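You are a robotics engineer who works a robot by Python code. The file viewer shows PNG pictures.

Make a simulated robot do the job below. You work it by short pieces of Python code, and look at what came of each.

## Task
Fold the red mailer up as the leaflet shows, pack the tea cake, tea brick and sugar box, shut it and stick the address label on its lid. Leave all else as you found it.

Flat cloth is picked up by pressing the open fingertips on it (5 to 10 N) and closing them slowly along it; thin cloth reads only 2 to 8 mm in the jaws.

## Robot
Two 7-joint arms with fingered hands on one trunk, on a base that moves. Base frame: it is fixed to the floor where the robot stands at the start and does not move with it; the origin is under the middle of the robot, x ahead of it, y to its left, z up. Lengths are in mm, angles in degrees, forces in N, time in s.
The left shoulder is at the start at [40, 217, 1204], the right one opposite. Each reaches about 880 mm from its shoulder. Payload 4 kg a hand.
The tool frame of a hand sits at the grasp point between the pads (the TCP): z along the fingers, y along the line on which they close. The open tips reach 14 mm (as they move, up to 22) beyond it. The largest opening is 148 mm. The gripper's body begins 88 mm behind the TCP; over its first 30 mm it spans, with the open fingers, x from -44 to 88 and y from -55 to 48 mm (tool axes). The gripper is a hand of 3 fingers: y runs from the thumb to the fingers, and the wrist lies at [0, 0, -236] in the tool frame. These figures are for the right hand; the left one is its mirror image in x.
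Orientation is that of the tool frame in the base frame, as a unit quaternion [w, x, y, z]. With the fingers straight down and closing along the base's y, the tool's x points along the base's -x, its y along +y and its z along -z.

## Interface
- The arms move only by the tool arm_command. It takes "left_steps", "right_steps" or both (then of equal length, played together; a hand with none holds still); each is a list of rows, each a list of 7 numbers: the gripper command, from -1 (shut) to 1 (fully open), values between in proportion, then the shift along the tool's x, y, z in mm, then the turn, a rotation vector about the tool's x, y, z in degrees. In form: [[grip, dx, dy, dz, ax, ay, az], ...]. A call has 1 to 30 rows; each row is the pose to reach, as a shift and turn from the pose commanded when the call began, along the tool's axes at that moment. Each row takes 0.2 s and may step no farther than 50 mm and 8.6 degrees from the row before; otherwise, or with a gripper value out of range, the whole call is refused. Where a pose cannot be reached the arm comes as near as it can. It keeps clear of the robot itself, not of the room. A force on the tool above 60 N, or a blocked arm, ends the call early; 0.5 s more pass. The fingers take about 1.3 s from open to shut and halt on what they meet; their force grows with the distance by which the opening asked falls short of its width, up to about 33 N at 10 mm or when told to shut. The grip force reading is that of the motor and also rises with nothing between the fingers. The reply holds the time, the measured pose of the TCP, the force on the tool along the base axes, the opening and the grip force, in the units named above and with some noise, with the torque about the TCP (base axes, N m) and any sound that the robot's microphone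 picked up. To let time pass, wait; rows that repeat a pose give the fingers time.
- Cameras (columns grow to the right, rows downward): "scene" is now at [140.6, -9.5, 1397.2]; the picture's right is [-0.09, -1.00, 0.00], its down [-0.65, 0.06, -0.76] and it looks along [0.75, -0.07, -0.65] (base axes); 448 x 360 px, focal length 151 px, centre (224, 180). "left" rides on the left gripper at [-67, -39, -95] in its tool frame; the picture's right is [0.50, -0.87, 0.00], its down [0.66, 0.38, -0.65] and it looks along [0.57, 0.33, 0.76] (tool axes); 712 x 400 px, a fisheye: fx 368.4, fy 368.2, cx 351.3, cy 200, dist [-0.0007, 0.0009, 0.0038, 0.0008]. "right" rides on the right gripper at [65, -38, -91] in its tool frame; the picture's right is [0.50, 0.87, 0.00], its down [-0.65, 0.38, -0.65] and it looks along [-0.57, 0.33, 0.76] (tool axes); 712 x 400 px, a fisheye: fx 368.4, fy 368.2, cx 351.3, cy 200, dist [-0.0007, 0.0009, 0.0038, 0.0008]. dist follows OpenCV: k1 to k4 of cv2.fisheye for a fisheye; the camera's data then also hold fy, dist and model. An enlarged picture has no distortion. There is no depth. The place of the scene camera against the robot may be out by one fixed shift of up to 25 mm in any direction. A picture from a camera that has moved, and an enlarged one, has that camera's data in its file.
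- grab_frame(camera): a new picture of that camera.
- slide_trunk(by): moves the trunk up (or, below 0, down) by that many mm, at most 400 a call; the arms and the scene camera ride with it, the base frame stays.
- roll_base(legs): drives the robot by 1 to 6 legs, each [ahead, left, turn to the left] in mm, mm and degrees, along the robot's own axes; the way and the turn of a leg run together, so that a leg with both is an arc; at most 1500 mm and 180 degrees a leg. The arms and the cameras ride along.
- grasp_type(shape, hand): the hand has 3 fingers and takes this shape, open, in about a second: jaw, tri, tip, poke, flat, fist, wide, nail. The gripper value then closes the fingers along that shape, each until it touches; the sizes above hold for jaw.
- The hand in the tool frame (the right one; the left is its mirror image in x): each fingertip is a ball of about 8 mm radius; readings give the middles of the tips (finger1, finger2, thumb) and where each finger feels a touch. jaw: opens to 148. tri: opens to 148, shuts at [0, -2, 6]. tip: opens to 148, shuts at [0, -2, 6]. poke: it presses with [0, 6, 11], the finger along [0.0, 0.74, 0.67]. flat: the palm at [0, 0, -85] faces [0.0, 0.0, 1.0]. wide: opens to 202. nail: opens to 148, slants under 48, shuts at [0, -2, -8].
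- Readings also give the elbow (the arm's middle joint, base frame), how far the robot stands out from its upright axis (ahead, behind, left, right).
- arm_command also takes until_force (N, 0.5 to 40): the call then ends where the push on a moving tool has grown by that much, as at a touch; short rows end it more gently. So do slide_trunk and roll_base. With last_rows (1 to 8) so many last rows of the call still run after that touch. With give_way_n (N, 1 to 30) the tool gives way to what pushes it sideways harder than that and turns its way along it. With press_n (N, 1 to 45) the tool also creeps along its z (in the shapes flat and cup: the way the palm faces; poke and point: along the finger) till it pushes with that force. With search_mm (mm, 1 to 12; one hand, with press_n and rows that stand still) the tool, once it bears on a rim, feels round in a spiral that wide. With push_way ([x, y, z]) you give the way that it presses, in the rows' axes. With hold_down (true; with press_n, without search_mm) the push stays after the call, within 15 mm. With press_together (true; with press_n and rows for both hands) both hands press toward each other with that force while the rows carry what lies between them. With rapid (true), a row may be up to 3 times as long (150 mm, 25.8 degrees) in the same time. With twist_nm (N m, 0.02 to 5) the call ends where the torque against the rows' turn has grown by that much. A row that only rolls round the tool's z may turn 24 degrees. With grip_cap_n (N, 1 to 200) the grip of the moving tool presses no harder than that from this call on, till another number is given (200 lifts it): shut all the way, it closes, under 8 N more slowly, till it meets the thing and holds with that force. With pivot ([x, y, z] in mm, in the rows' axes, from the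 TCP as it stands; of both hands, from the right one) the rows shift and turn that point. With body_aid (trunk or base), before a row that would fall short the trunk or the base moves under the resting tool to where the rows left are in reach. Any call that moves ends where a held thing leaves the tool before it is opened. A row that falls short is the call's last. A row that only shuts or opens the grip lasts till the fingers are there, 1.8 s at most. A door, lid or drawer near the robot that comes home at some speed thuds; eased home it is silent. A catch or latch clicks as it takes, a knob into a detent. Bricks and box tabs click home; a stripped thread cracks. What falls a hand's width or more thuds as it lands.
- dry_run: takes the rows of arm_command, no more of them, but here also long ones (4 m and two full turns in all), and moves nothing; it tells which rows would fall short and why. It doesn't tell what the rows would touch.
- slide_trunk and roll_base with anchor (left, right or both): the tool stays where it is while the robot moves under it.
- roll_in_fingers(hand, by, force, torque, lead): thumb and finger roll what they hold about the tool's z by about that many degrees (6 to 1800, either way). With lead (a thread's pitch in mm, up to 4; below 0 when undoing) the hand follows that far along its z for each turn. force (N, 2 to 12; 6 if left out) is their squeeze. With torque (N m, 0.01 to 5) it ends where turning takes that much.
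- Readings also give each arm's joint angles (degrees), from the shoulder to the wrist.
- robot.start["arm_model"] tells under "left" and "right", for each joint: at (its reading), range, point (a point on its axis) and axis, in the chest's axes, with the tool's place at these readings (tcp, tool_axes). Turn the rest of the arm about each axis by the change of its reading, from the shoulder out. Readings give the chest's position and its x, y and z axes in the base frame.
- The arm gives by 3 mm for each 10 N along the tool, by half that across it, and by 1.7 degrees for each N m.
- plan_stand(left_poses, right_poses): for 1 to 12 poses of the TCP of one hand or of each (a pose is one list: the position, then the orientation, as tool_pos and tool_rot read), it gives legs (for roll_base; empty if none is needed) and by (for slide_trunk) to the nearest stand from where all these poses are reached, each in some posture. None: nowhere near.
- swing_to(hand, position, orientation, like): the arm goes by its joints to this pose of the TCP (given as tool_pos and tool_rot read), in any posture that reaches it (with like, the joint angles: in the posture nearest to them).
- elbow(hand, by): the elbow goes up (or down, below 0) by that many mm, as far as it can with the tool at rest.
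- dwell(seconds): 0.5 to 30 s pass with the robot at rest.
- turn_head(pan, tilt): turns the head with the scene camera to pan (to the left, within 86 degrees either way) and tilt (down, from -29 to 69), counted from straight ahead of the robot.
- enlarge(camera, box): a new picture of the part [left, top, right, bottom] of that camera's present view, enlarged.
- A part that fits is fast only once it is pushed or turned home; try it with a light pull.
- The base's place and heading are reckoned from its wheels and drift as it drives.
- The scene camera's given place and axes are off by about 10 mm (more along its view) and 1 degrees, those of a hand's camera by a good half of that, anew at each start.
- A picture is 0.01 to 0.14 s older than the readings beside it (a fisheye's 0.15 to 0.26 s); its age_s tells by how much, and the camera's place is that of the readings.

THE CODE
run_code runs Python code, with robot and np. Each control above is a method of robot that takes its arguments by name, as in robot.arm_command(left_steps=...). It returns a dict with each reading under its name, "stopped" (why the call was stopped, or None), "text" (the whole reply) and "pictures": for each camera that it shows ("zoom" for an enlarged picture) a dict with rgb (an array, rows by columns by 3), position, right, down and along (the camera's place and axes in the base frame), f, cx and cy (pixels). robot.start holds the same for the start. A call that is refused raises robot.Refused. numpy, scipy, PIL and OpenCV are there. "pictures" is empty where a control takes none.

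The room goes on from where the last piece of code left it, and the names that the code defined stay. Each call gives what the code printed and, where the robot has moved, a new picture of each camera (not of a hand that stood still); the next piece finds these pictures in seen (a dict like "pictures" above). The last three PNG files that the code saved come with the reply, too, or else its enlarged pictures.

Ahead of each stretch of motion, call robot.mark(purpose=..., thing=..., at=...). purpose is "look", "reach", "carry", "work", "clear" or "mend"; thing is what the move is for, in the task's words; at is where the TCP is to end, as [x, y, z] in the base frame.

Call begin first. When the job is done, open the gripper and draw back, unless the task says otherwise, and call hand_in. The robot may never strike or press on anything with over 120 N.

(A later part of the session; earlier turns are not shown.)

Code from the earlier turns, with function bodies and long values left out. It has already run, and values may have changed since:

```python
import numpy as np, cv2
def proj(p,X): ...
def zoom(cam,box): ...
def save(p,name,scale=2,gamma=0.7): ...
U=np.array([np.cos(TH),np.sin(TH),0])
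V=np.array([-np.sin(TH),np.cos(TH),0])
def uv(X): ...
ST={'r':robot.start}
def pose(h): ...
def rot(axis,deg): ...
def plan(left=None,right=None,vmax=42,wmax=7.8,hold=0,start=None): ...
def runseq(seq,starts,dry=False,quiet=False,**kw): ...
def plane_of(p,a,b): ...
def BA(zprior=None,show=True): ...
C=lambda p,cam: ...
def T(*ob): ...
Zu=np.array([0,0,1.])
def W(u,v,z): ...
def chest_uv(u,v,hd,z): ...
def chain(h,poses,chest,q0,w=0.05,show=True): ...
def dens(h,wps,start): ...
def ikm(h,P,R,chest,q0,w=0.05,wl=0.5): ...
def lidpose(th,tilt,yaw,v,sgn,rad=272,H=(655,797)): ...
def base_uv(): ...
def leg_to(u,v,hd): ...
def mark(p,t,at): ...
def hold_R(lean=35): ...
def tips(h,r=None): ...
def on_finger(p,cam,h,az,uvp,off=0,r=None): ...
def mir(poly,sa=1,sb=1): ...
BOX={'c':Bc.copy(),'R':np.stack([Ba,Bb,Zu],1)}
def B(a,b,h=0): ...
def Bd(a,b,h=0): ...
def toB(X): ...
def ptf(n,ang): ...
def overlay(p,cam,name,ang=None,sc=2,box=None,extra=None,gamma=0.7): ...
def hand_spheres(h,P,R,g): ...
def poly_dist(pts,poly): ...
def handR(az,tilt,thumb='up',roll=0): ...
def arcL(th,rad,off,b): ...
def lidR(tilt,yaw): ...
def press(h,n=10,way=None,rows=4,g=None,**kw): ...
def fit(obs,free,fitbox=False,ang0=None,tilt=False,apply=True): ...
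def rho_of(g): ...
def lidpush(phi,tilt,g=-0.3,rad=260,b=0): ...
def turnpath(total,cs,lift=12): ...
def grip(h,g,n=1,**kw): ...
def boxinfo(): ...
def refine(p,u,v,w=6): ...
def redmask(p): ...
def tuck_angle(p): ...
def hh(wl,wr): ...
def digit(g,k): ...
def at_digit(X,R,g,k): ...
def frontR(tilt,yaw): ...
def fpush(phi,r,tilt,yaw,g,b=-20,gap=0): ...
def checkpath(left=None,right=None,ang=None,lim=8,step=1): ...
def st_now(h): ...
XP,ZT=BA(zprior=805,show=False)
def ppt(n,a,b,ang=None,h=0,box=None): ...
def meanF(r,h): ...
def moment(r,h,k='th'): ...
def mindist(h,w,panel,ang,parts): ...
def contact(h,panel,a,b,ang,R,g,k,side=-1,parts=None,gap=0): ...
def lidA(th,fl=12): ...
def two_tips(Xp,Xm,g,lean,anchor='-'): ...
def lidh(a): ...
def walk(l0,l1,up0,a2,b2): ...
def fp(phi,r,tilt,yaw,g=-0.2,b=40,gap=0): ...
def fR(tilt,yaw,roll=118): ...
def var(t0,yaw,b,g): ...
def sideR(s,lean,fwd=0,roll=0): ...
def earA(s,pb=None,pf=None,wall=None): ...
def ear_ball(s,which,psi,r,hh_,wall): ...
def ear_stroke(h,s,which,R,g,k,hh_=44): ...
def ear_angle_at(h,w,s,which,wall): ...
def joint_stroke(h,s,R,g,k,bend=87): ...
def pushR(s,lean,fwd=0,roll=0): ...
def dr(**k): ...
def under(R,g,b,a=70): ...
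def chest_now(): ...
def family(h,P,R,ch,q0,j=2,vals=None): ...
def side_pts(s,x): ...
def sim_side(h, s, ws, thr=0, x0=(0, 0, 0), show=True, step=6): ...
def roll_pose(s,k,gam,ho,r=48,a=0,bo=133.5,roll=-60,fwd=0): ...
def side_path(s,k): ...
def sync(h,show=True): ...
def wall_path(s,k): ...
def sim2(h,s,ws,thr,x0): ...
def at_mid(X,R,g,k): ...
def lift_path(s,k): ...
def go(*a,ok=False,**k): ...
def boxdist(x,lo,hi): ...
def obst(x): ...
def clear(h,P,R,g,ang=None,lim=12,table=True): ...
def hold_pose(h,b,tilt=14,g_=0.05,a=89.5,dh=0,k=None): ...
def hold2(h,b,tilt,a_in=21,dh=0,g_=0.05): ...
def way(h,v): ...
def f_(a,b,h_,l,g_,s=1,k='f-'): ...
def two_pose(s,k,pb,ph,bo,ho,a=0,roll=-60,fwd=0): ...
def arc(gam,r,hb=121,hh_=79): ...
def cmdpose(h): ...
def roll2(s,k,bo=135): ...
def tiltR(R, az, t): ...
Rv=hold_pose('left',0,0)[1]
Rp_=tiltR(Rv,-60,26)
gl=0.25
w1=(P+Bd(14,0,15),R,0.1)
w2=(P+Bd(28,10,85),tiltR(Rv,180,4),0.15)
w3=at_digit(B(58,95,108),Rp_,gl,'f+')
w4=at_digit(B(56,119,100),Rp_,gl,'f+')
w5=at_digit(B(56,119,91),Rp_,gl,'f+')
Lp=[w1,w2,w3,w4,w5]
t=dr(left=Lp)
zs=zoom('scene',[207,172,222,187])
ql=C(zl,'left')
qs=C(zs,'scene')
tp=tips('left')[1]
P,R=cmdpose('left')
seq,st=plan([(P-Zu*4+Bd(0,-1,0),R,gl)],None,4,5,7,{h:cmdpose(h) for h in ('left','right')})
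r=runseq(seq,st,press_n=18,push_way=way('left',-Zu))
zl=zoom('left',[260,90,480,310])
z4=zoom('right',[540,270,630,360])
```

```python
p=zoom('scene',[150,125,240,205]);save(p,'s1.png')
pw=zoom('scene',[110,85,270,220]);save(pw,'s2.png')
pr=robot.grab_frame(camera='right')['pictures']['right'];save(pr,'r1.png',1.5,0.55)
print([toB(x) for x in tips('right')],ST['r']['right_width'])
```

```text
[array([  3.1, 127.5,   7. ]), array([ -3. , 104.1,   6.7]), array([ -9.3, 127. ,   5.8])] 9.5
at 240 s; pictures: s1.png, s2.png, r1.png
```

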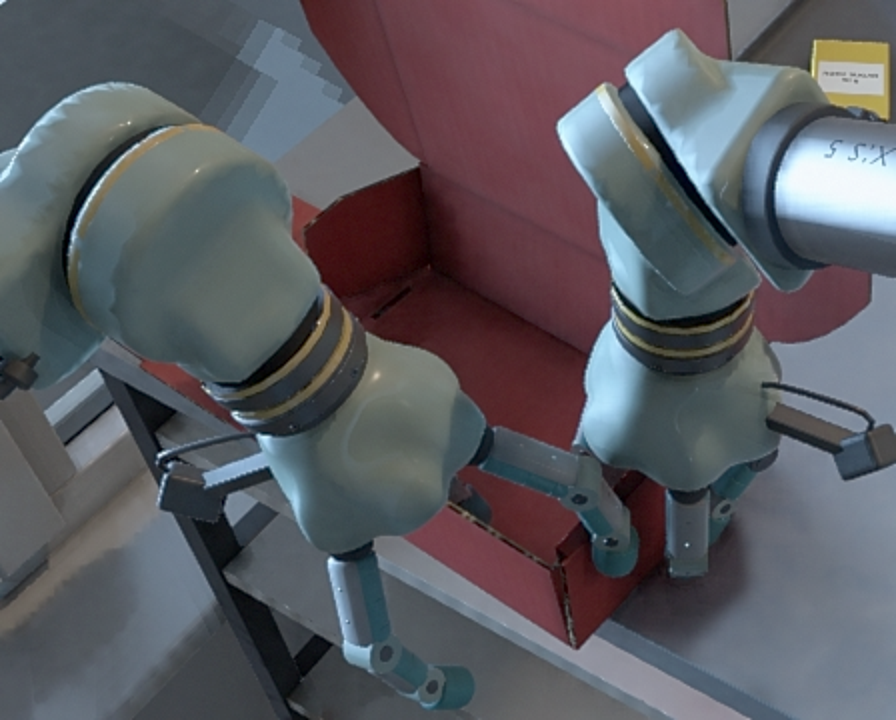

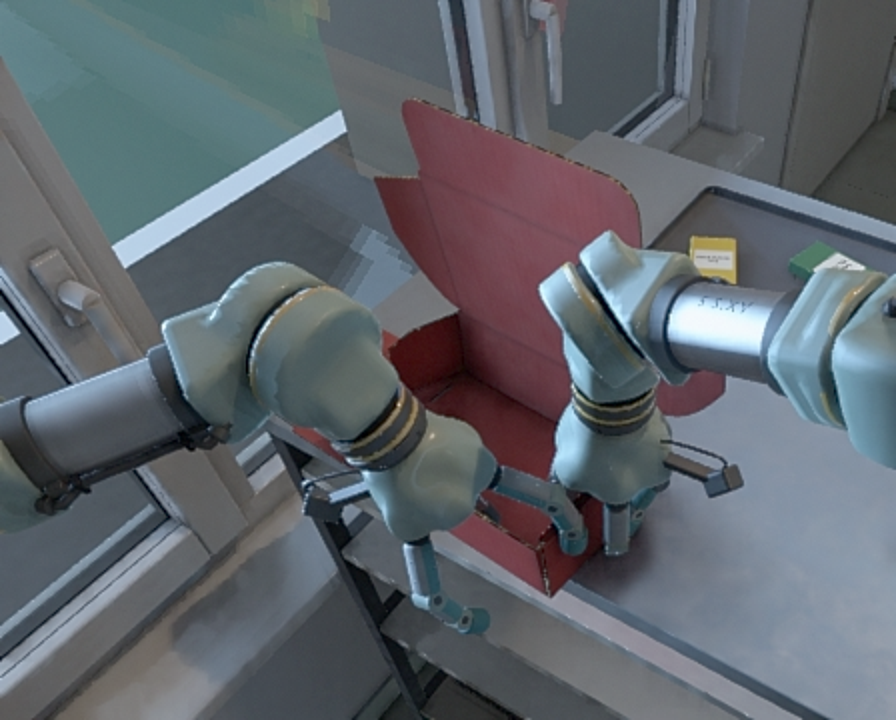

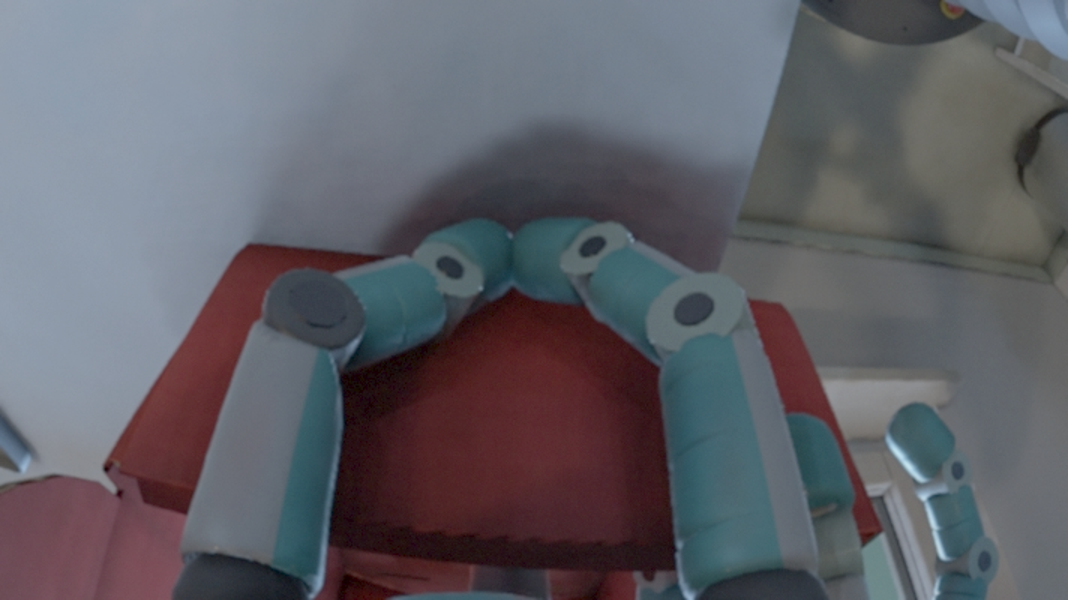

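```python
print([k for k in robot.start.keys()])
obs=[(p,'scene',2,[('front',152.3,121,555,568),('base',78,122.5,575,648),('back',-155,-121,419,164),('base',-78,-120.5,429,266)]),
     (pw,'scene',2,[('flapM',-277,-178,374,178),('lid',-310,-113,420,179),('base',78,122.5,549,597)]),(pr,'right',1.5,[('sideP',-79,122.5,248,245),('sideP',79,122.5,783,305)])]
ang,box=fit(obs,['back','lid'],fitbox=True);boxinfo()
print([toB(x) for x in tips('right')],[toB(x) for x in tips('left')]);print(clear('left',*pose('left'),gl,lim=12),clear('right',*pose('right'),-1,lim=6))
overlay(p,'scene','s1o.png')
sync('left');sync('right')
```

```text
['stopped', 'text', 'clock', 'left_tool_pos', 'left_tool_rot', 'left_wrist_force', 'left_wrist_torque', 'left_width', 'left_gripper_force', 'left_shape', 'left_fingertips', 'left_joint angles', 'left_elbow', 'right_tool_pos', 'right_tool_rot', 'right_wrist_force', 'right_wrist_torque', 'right_width', 'right_gripper_force', 'right_shape', 'right_fingertips', 'right_joint angles', 'right_elbow', 'trunk travel left (down, up)', 'robot x, y, heading', 'stands out', 'chest position', 'chest axes', 'head pan, tilt', 'pictures', 'arm_model']
{'back': 83.3, 'lid': 13.3} box [13.3  0.3 -7. ] res [-0.5  0.9  0.6 -0.  -0.2 -3.1  0.6  0.4 -0.1 -0.1 -2.5 -9.2  1.6  0.4 -0.2 -2.3  1.2  1.9]
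box centre [627.6 497.3 804.2] yaw(a from -u) -4.1 up [0.0, 0.0, 1.0]
[array([  0.2, 131.2,   7. ]), array([ -3.1, 107.2,   6.7]), array([-12.1, 129.2,   5.8])] [array([135.3,  99.5,  25.7]), array([ 54.2, 127.3,  57.5]), array([61.1, 43.5, 23.8])]
['front+:th0=1', 'fearP-:f12=-3', 'sideP-:f12=-5', 'spineP-:f12=-5', 'innerP+:f12=0'] ['base+:f1tip=0', 'base+:f2tip=-4', 'base+:thtip=-1', 'fearP-:f12=2', 'fearP+:f22=-0', 'bearP-:f1tip=3', 'bearP+:f22=-4', 'bearP-:th2=-1', 'sideP-:f1tip=-3', 'sideP+:f2tip=-7', 'sideP-:thtip=-4', 'innerP+:f1tip=5', 'innerP-:f22=-10', 'innerP+:thtip=3', 'TABLE:f1tip=-1']
sync left [ 0.  0. -0.]
sync right [-2.1 -2.4 -7.4]
at 240 s; pictures: scene, s1o.png
```

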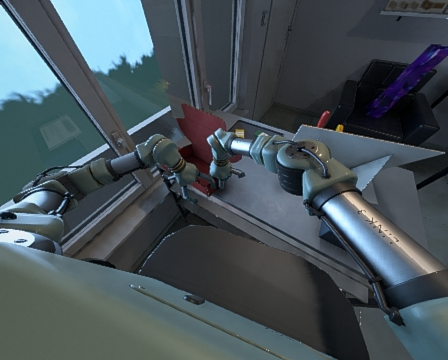

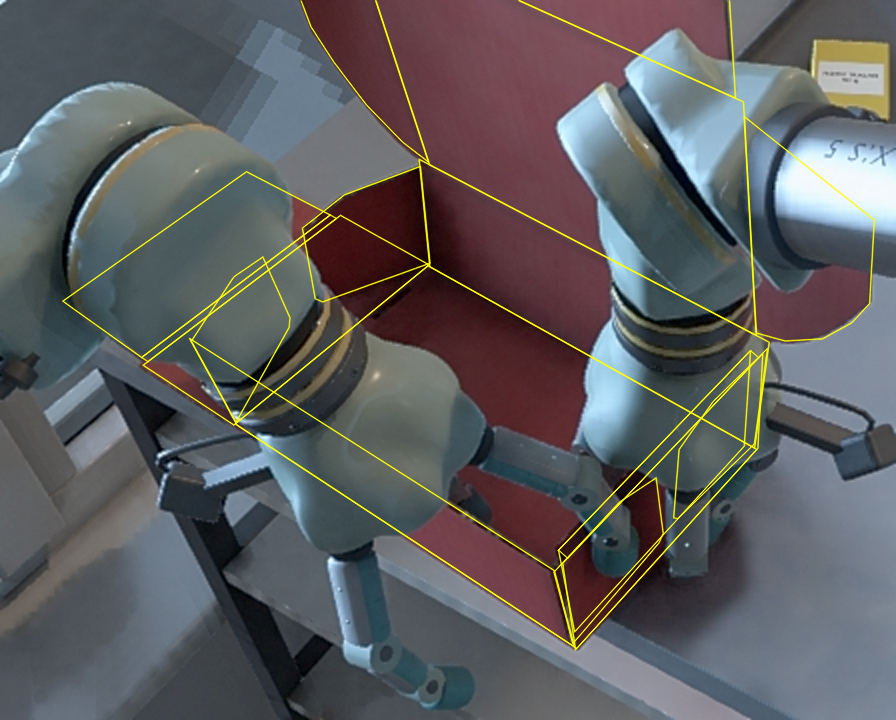

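```python
def mkbox(u,v,yaw):
    a=-np.cos(np.radians(yaw))*U-np.sin(np.radians(yaw))*V;return {'c':W(u,v,ZT),'R':np.stack([a,np.cross(Zu,a),Zu],1)}
B0=dict(BOX);T_=mkbox(*uv(BOX['c'])[:2],-4.1);print(np.abs(T_['R']-BOX['R']).max())
P,R=cmdpose('left')
lw1=(P+Zu*50+Bd(0,4,0),R,gl);lw2=(P+Zu*85+Bd(25,-40,0),R,0.1)
def left_path(lean0=55):
    L=[(28,300,-18,lean0,-0.2),(28,258,-22,lean0,-0.2),(28,256,5,lean0,-0.2),(26,246,40,48,-0.2),(20,230,66,41,-0.15),(14,210,78,35,-0.1),(8,186,74,31,-0.1),(3,160,67,29,-0.1),(0,138,66,28,-0.1)]
    return [f_(a,b,h_,l,g_,-1,'f+') for a,b,h_,l,g_ in L]
for u_,v_,y_ in ((612,215,16),(612,180,16),(615,215,24),(612,260,20)):
    BOX.update(mkbox(u_,v_,y_));LL=left_path();wait=(LL[0][0]+Zu*110,LL[0][1],-0.2)
    print((u_,v_,y_),uv(LL[0][0]).round(),[[c for c in clear('left',*w,lim=8) if c[0].isupper()] for w in LL[:4]])
    print('   ',dr(left=[lw1,lw2,wait]+LL+roll2(-1,'f+')))
BOX.update(B0)
```

```text
4.816084898534578e-05
(612, 215, 16) [495. 521. 759.] [['WALL:wrist=3'], [], [], []]
    left hand would fall short: row 23, 24, 25, 26, 27, 28, 29, 30 (row 23: the arm would meet the other arm; short by 5.0 mm and 1.0 degrees; the last pose is in reach with the trunk moved by -300.0 mm; 
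(612, 180, 16) [495. 486. 759.] [[], [], [], []]
    left hand would fall short: row 23, 24, 25, 26, 27, 28, 29, 30 (row 23: the arm would meet the other arm; short by 5.0 mm and 1.0 degrees; the last pose is in reach with the trunk moved by -350.0 mm; 
(615, 215, 24) [457. 502. 759.] [[], [], [], []]
    left hand would fall short: row 26, 27, 28, 29 (row 26: the arm would meet the other arm; short by 8.0 mm and 6.0 degrees; the last pose is in reach with the trunk moved by -300.0 mm; with body_aid th
(612, 260, 20) [474. 557. 759.] [['WALL:wrist=-28'], ['WALL:wrist=12'], ['WALL:wrist=14'], []]
    left hand would fall short: row 28, 29, 30 (row 28: the arm would meet the other arm; short by 6.0 mm and 6.0 degrees; the last pose is in reach with the trunk moved by -300.0 mm; with body_aid the ro
at 240 s; pictures: scene
```

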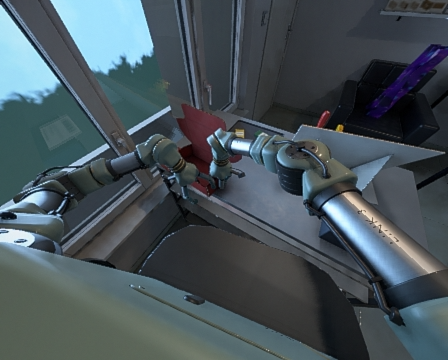

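```python
BOX.update(mkbox(612,185,16));LL=left_path();wait=(LL[0][0]+Zu*150,LL[0][1],-0.2);BOX.update(B0)
checkpath(left=[lw1,lw2,wait],lim=5)
qs=chain('left',[lw2[:2],wait[:2],LL[0][:2],LL[2][:2],LL[4][:2]],chest_now(),ST['r']['left_joint angles'])
t=dr(left=[lw1,lw2,wait]);print(t)
if 'every row' in t:
    mark('clear','right side wall of the mailer',wait[0])
    r=go(left=[lw1,lw2,wait],vmax=38)
    print([toB(x) for x in tips('right')])
    p=zoom('scene',[150,125,240,205]);save(p,'s1.png');overlay(p,'scene','s1o.png')
```

```text
11 steps
   (0, ['l:fearP-:f1tip=1', 'l:sideP-:f12=-1', 'l:spineP-:f12=-1', (12, 'f11', 'palm')])
   (1, [(9, 'f12', 'palm')])
   (2, [(7, 'f12', 'palm')])
[515. 456. 931.] q [  37.   64.  -39.  118. -124.   95.   64.] err 0.0 0.0 elb [ 212.  654. 1101.] wr [ 465.  542. 1144.]
[495. 491. 909.] q [ 16.  61. -20.  92. -92.  94.  10.] err 0.0 0.0 elb [ 165.  639. 1059.] wr [ 442.  677. 1044.]
[495. 491. 759.] q [ 17.  49. -28.  68. -96.  92. -11.] err 0.0 0.0 elb [195. 596. 997.] wr [442. 677. 894.]
[507. 449. 782.] q [ 15.  49. -26.  80. -98.  87.   1.] err 0.0 0.0 elb [188. 592. 992.] wr [454. 634. 917.]
[520. 433. 849.] q [  21.   53.  -28.  101. -114.   90.   28.] err 0.0 0.0 elb [ 200.  615. 1023.] wr [ 478.  582. 1027.]
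every row is in reach
left pos [596.3 363.9 907.2] uv [494.9 493.  907.2] F [ 0.6 -0.2 -0.1] w 59.8 gf 0.0 elb [ 166.  650. 1086.] q [ 19.  66. -28.  93. -83.  87.   9.]
t 242.2 stopped None ['right_touch: [-, [-13.4, 7.3, 8.9], [0.8, -6.3, 10.0]]', "left joints allow a turn about the tool's z of: [180.0, -160.0]", 'stops so far: 1, the hardest at 86 N']
[array([  0.1, 131.2,   7. ]), array([ -3.3, 107.3,   6.7]), array([-12.2, 129.3,   5.8])]
at 242 s; pictures: scene, left, s1.png, s1o.png
```

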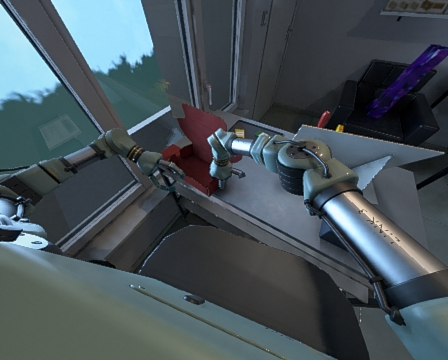

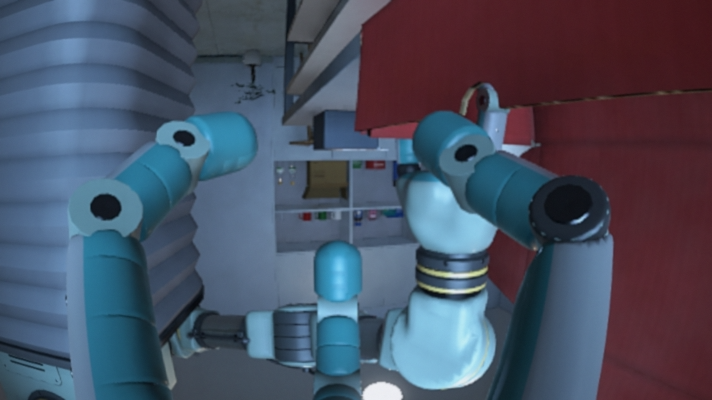

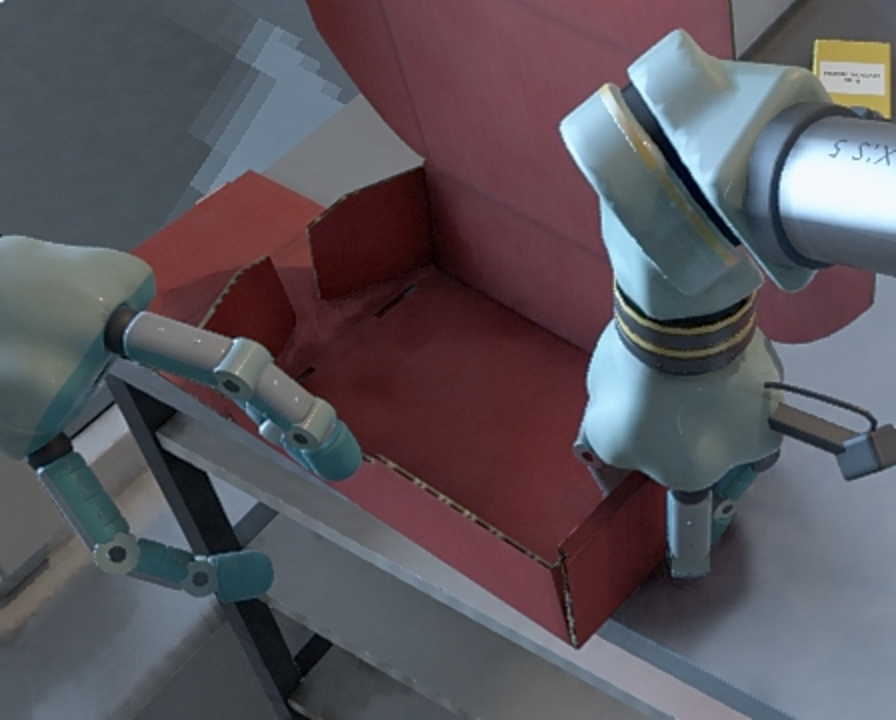

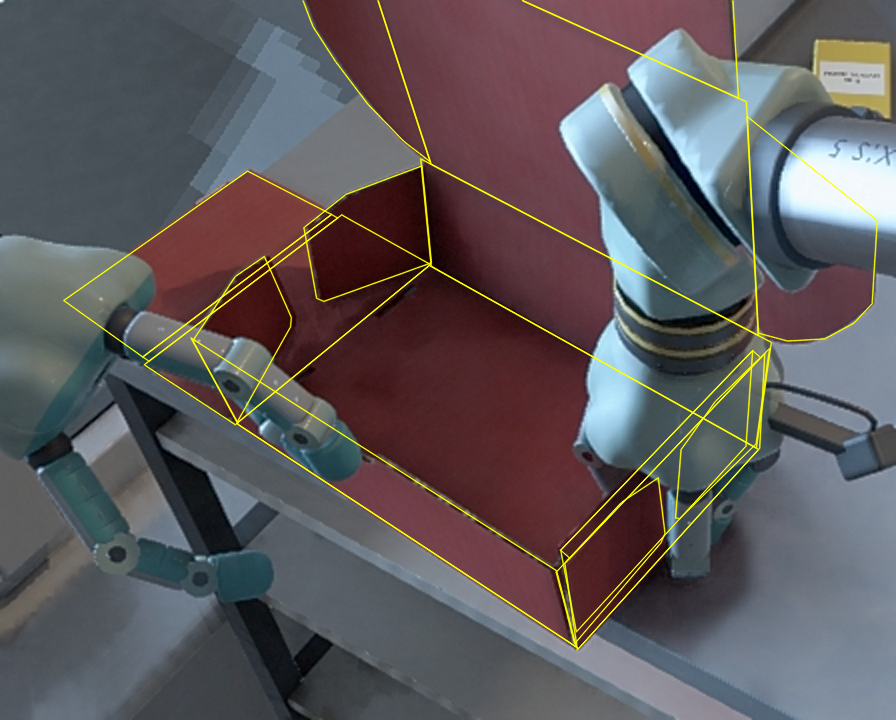

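```python
sync('right');Pc,Rc=cmdpose('right');Pm,Rm=pose('right');off=Pc-Pm
tp=tips('right')[1];loc=Rm.T@(tp-Pm)
def tilt_w(f):
    R=pushR(1,0,f);return (tp+Bd(8*np.radians(f),1.5,0)-R@loc+off*0.6,R,-1)
TW=[tilt_w(f) for f in (8,16,20,23,26)]
print(hh(st_now('left'),TW[-1]),dr(right=TW))
mark('work','right side wall of the mailer',TW[-1][0])
seq,st=plan(None,TW,20,3,2,{h:cmdpose(h) for h in ('left','right')})
r=runseq(seq,st,press_n=12,push_way=way('right',-Zu),grip_cap_n=5)
print([toB(x) for x in tips('right')],BOX['R'].T@np.array(r['right_wrist_force']),BOX['R'].T@np.array(r['right_wrist_torque']))
zl=zoom('left',[330,60,560,240]);save(zl,'l2.png',1.2,0.6)
p=zoom('scene',[180,150,240,205]);save(p,'s1.png',1.5)
```

```text
sync right [-2.2 -2.3 -7.4]
(58, 'f12', 'wrist') every row is in reach
right pos [685.5 217.7 813.2] uv [615.7 371.7 813.2] F [-0.7  2.  14.2] w 10.2 gf 5.0 elb [ 532.  131. 1166.] q [  81.  -24. -124.   64. -134.   82.  124.]
t 245.0 stopped None ['left_mean force: [-0.2, 0.38, 0.03]', 'right_mean force: [0.17, 2.03, 13.99]', 'right_touch: [-, [-10.8, 6.9, 6.4], -]', "right joints allow a turn about the tool's z of: [60.0, -290.0]", 'stops so far: 1, the hardest at 86 N']
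[array([  5.7, 129.9,   4.4]), array([ -0. , 109. ,   7.2]), array([ -5.5, 130.3,   6.6])] [ 1.3 -1.7 14.2] [-0.1 -0.1  0. ]
at 245 s; pictures: scene, right, l2.png, s1.png
```

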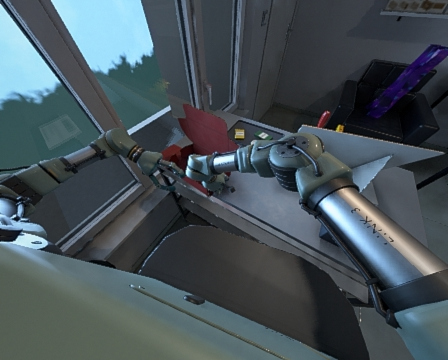

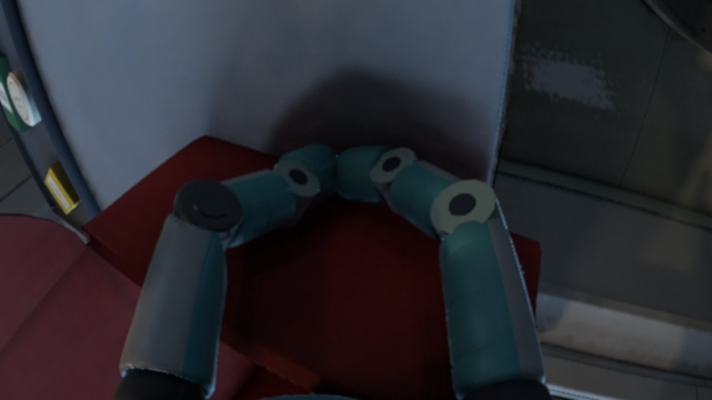

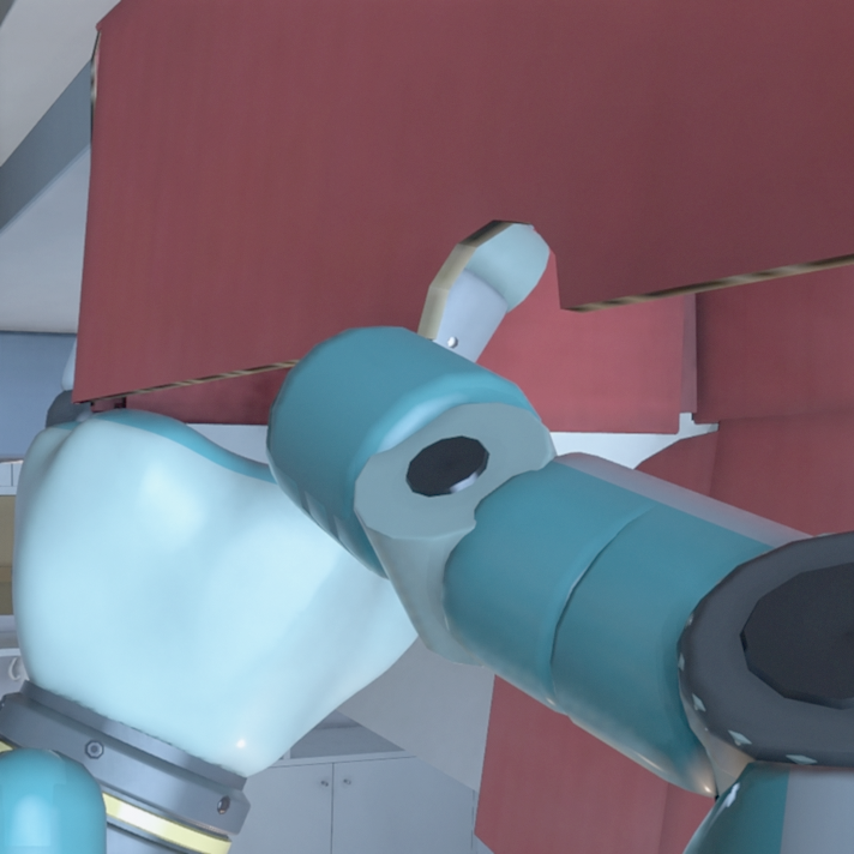

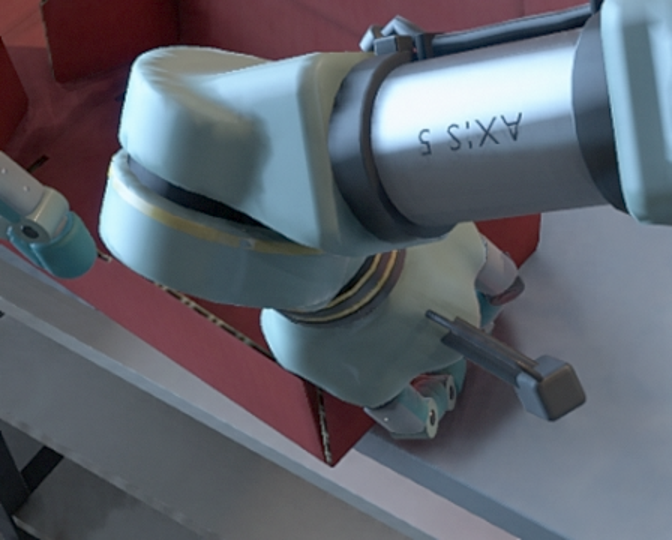

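```python
sync('right');Pc,Rc=cmdpose('right');ax=Bd(0,1,0)
piv=B(68,120,80)
def rot_about(w,piv,ax,deg):
    Q=rot(ax,deg);return (piv+Q@(w[0]-piv),Q@w[1],w[2])
sg=1 if (rot(ax,5)@Zu)@Bd(1,0,0)>0 else -1
TW=[rot_about((Pc,Rc,-1),piv,ax,sg*d) for d in (3,6)]
print([toB(w[0]) for w in TW],dr(right=TW))
seq,st=plan(None,TW,20,1.5,5,{h:cmdpose(h) for h in ('left','right')})
r=runseq(seq,st,press_n=22,push_way=way('right',-Zu),grip_cap_n=8)
print([toB(x) for x in tips('right')],BOX['R'].T@np.array(r['right_wrist_force']),BOX['R'].T@np.array(r['right_wrist_torque']))
zl=zoom('left',[330,60,560,240]);save(zl,'l2.png',1.2,0.6)
p=zoom('scene',[150,125,240,205]);save(p,'s1.png',1.5)
```

```text
sync right [-1.4 -4.1 -3.6]
[array([ -0.8, 130.5,   8.8]), array([ -4.4, 130.5,  12.5])] every row is in reach
right pos [688.2 215.8 814.3] uv [618.8 370.5 814.3] F [-6.   5.2 20.3] w 8.6 gf 7.7 elb [ 528.  130. 1145.] q [  78.  -24. -120.   64. -145.   89.  122.]
t 247.1 stopped None ['left_mean force: [0.16, -0.1, -0.11]', 'right_mean force: [-5.24, 3.09, 20.09]', 'right_touch: [-, [-11.3, 8.1, 6.8], -]', "right joints allow a turn about the tool's z of: [60.0, -290.0]", 'stops so far: 1, the hardest at 86 N']
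[array([  2.8, 131.6,   3.3]), array([ -2.5, 110.5,   8.1]), array([ -8.4, 130.7,   7.8])] [ 7.3 -3.1 20.3] [-0.1 -0.8 -0.1]
at 247 s; pictures: scene, right, l2.png, s1.png
```

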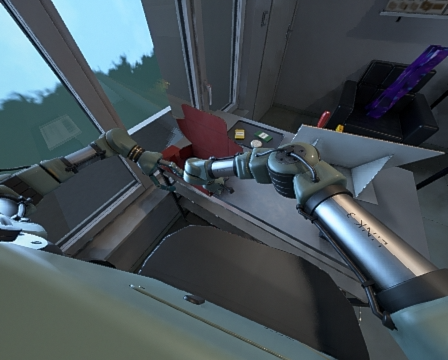

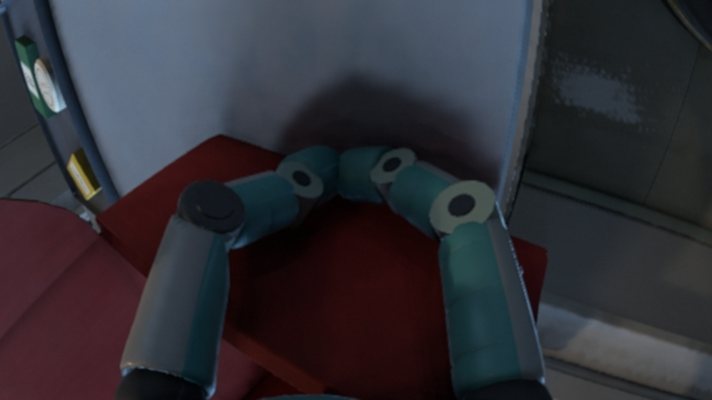

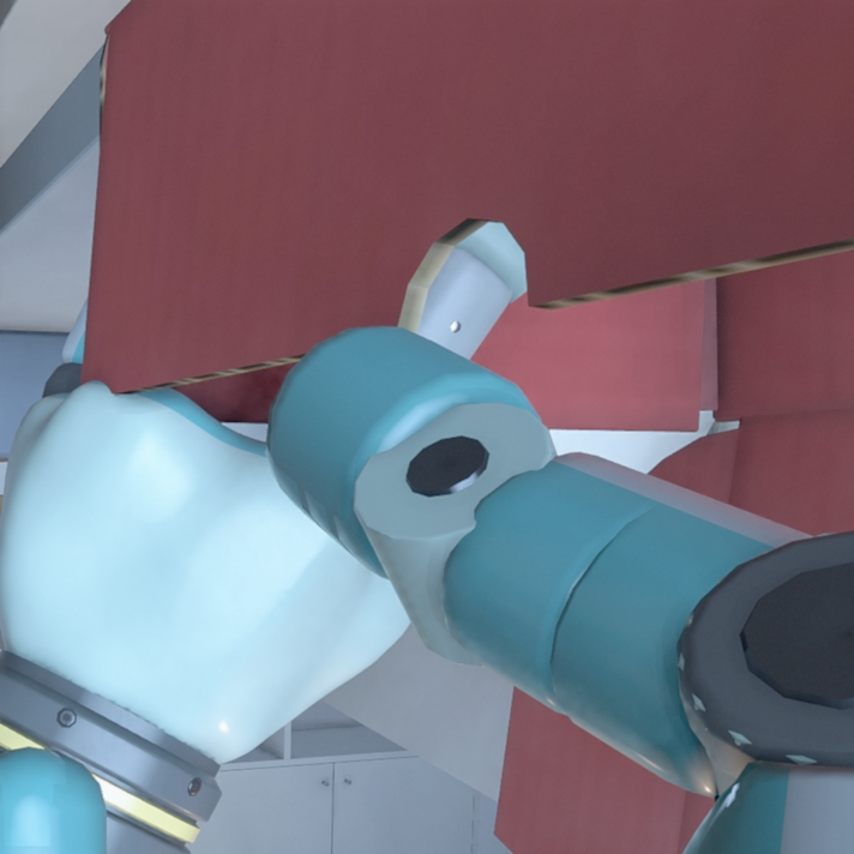

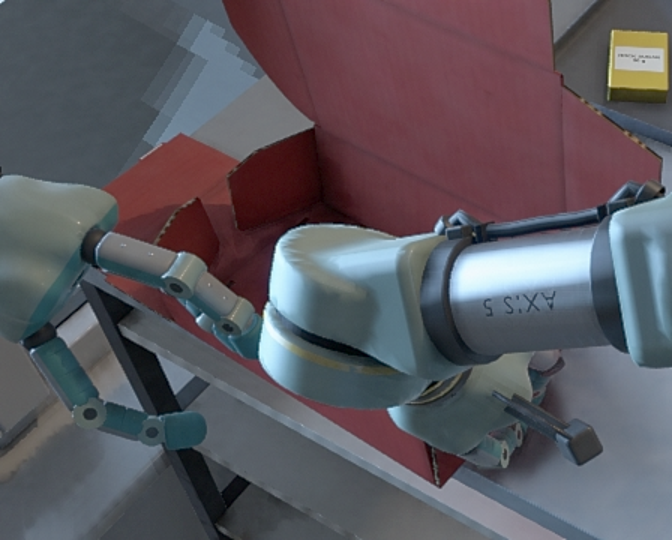

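```python
print([l for l in ST['r']['text'].split('\n') if not l.startswith(('left','right'))])
z4=zoom('right',[65,190,145,270]);save(z4,'r2.png',1.2,0.4)
zl=zoom('left',[495,115,555,175]);save(zl,'l2.png',1.2,0.6)
zl2=zoom('left',[340,110,410,170]);save(zl2,'l3.png',1.2,0.6)
```

```text
['clock: 247.1', 'trunk travel left (down, up): [-401.0, 105.0]', 'robot x, y, heading: [190.1, 46.3, -0.1]', 'stands out: [519.0, 276.0, 618.0, 286.0]', 'chest position: [193.3, 52.0, 1229.4]', 'chest axes: [[1.0, -0.0031, -0.0009], [0.0031, 1.0, -0.0028], [0.0009, 0.0028, 1.0]]', 'head pan, tilt: [17.9, 52.1]', 'stops so far: 1, the hardest at 86 N']
at 247 s; pictures: r2.png, l2.png, l3.png
```

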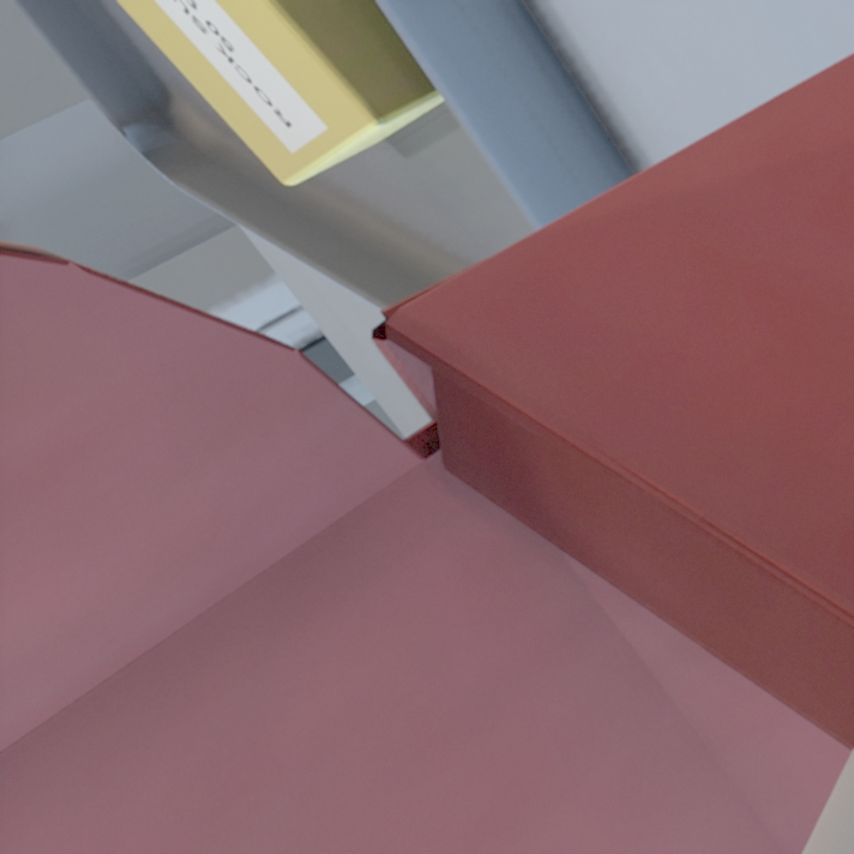

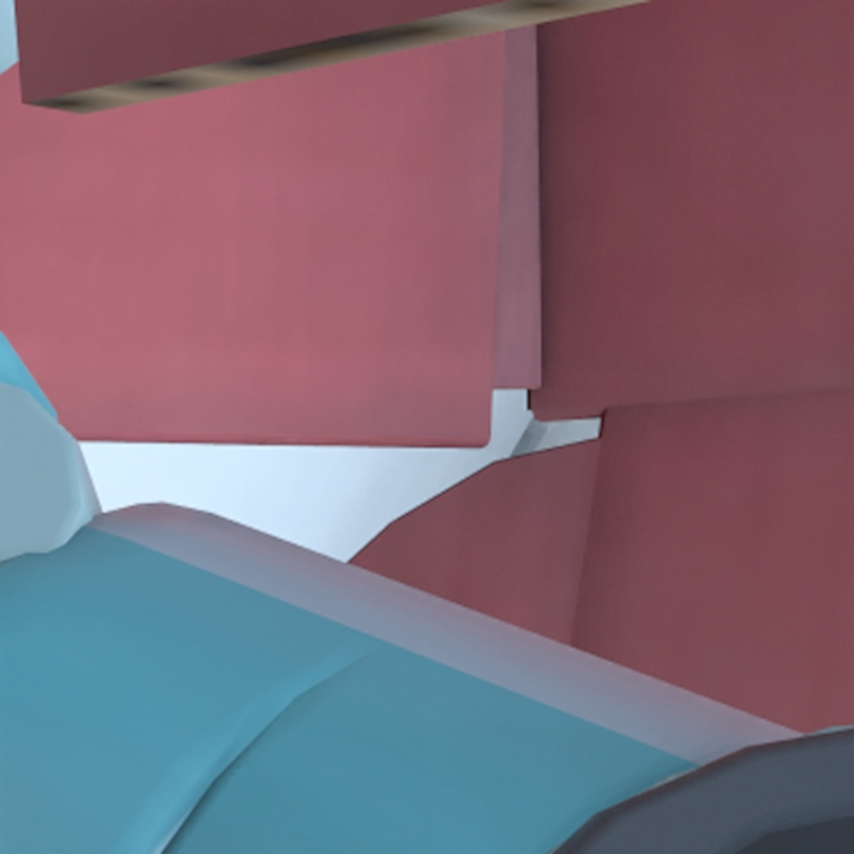

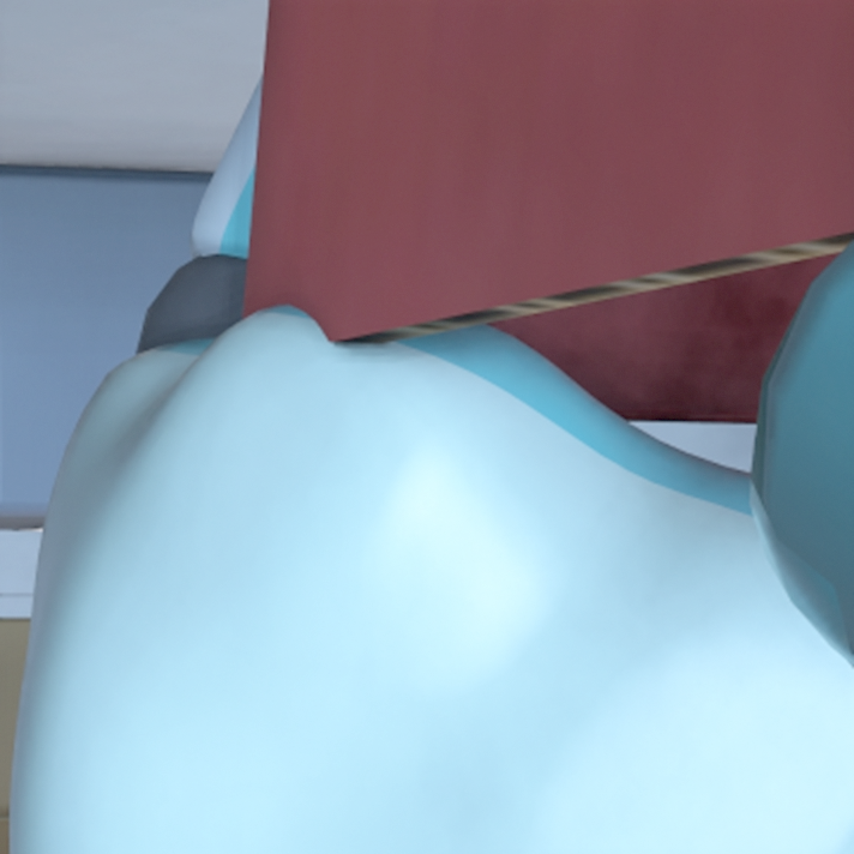

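```python
q=C(z4,'right');X=B(-75.5,122,78)
J=np.stack([(proj(q,X+Bd(*e))-proj(q,X))*1.2 for e in ((0,-1,0),(0,0,1),(1,0,0))],1);print(J,proj(q,X)*1.2)
print('spine',np.linalg.solve(J[:,:2],np.array([446-434,472-365.])))
q=C(zl,'left');X=B(-75.5,115,78);print(np.stack([(proj(q,X+Bd(*e))-proj(q,X))*1.2 for e in ((0,-1,0),(0,0,1),(1,0,0))],1),proj(q,X)*1.2,toB(q['position']))
r=ST['r'];print(BOX['R'].T@np.array(r['right_wrist_force']),(BOX['R'].T@np.array(r['right_wrist_torque'])).tolist(),toB(pose('right')[0]))
```

```text
[[ 10.  -20.   10. ]
 [ 13.   11.5   7.1]] [356.5 383.9]
spine [6.1 2.4]
[[ 9.5 -0.7 -8.2]
 [-0.4 11.2 -0.2]] [462.6 472.9] [ 173.3 -100.4   90.3]
[ 7.3 -3.1 20.3] [-0.07526138734691104, -0.8211794709895142, -0.07999999999999997] [ -0.3 127.1  10.1]
at 247 s; pictures: none, as the robot has not moved
```

```python
p=zoom('scene',[150,125,240,205]);save(p,'s1.png',2)
pl=robot.grab_frame(camera='left')['pictures']['left']
obs=[(p,'scene',1.5,[('base',78,122.5,440,487),('back',-155,-121,314,124),('base',-78,-120.5,322,201),('innerM',-73,-278,182,133)]),
     (zl,'left',1.2,[('back',-155,121,535,415)]),(seen['right'],'right',1,[('sideP',-79,122.5,219,134),('sideP',79,122.5,547,252)])]
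ang,box=fit(obs,['back'],fitbox=True);boxinfo();overlay(p,'scene','s1o.png')
print([toB(x) for x in tips('right')],[toB(x) for x in tips('left')])
Rh=pushR(-1,13,6);gh=-0.25
Hh=at_mid(B(-2,-45,11),Rh,gh,'f+');h2=at_mid(B(0,-45,60),Rh,gh,'f+');h1=at_mid(B(45,-35,100),pushR(-1,30,4),gh,'f+')
P,R=cmdpose('left');h0=(P+Zu*22,R,-0.2)
checkpath(left=[h0,h1,h2,Hh],lim=8);print(dr(left=[h0,h1,h2,Hh]),[toB(Hh[0]+Rh@digit(gh,k)).round() for k in ('f+','f-','th')])
```

```text
{'back': 82.0} box [-1.6 -1.5  1.2] res [-0.2 -0.5  0.4 -3.  -0.4  1.  -1.2 -0.7 -1.   4.2 -0.5 -0.9 -0.   0.1]
box centre [626.4 495.5 804.2] yaw(a from -u) -2.9 up [0.0, 0.0, 1.0]
[array([  4.4, 129.6,   3.3]), array([ -1.3, 108.6,   8.1]), array([ -6.8, 128.9,   7.8])] [array([165. ,  14.5,  85.1]), array([122.4,  34.8, 131.3]), array([101.5,  -6.6,  85.2])]
10 steps
   (9, ['l:base+:f2tip=-0', 'l:base+:thtip=6', 'l:TABLE:f2tip=2'])
every row is in reach [array([-1.,  7., 23.]), array([ 29., -45.,   8.]), array([-33., -45.,  14.])]
at 247 s; pictures: scene, s1.png, s1o.png
```

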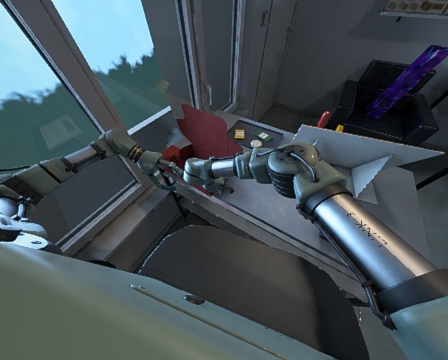

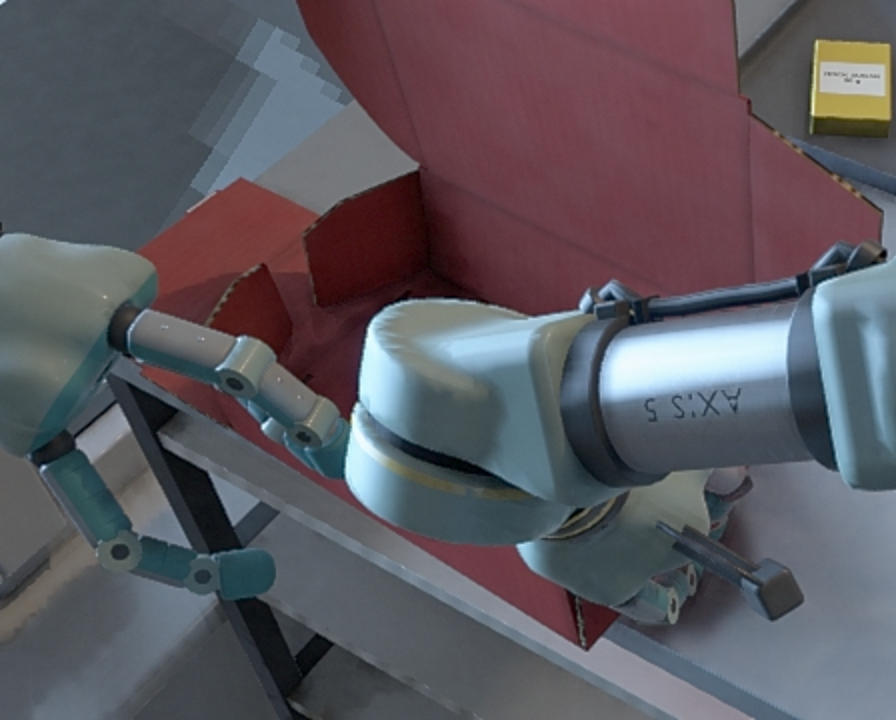

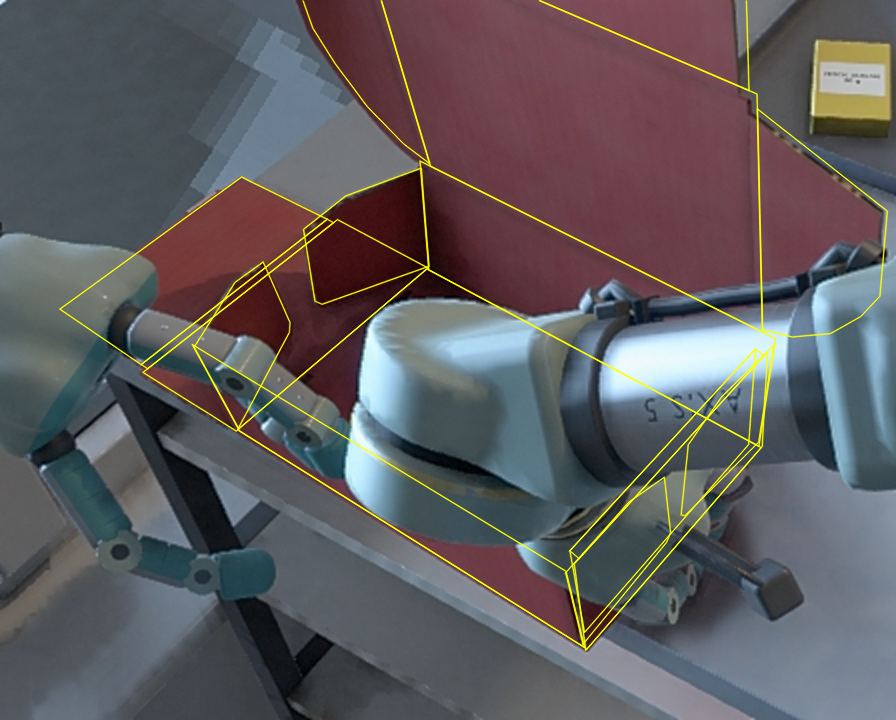

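```python
Rh=pushR(-1,13,0)
Hh=at_mid(B(10,-45,11),Rh,gh,'f+');h2=at_mid(B(10,-45,60),Rh,gh,'f+')
checkpath(left=[h0,h1,h2,Hh],lim=8);t=dr(left=[h0,h1,h2,Hh]);print(t)
if 'every row' in t:
    mark('reach','red mailer',Hh[0])
    r=go(left=[h0,h1,h2,Hh],vmax=35)
    r=press('left',20,hold_down=True)
    zl=zoom('left',[250,230,450,400]);save(zl,'l2.png',1.2,0.55)
```

```text
10 steps
   (9, ['l:base+:f2tip=3', 'l:base+:thtip=3', 'l:TABLE:f2tip=5'])
every row is in reach
left pos [722.  369.2 824. ] uv [615.9 527.5 824. ] F [-0.4 -0.2  0.2] w 55.6 gf 0.0 elb [ 344.  599. 1090.] q [  56.   45.  -62.   73. -131.  101.    5.]
t 249.6 stopped None ['right_touch: [-, [-10.5, 6.2, 7.0], -]', "left joints allow a turn about the tool's z of: [180.0, -180.0]", 'stops so far: 1, the hardest at 86 N']
left pos [724.9 369.4 821.5] uv [618.6 528.4 821.5] F [-2.7  2.4 19.8] w 56.6 gf 0.0 elb [ 345.  597. 1090.] q [  56.   44.  -63.   72. -132.  100.    5.]
t 250.9 stopped None ['left_mean force: [-0.87, 1.31, 13.57]', 'left_still pressing with: 20', 'left_touch: [[-32.8, 14.6, 13.2], -, [-5.0, -36.7, 13.7]]', 'right_mean force: [-2.36, 4.43, 18.42]', 'right_touch: [-, [-10.5, 7.0, 7.0], -]', "left joints allow a turn about the tool's z of: [180.0, -180.0]", 'stops so far: 1, the hardest at 86 N']
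tips [array([ 41.4, -47.9,   8.3]), array([ 9.2,  3.9, 18.5]), array([-20.8, -48.6,   8.2])]
at 251 s; pictures: scene, left, l2.png
```

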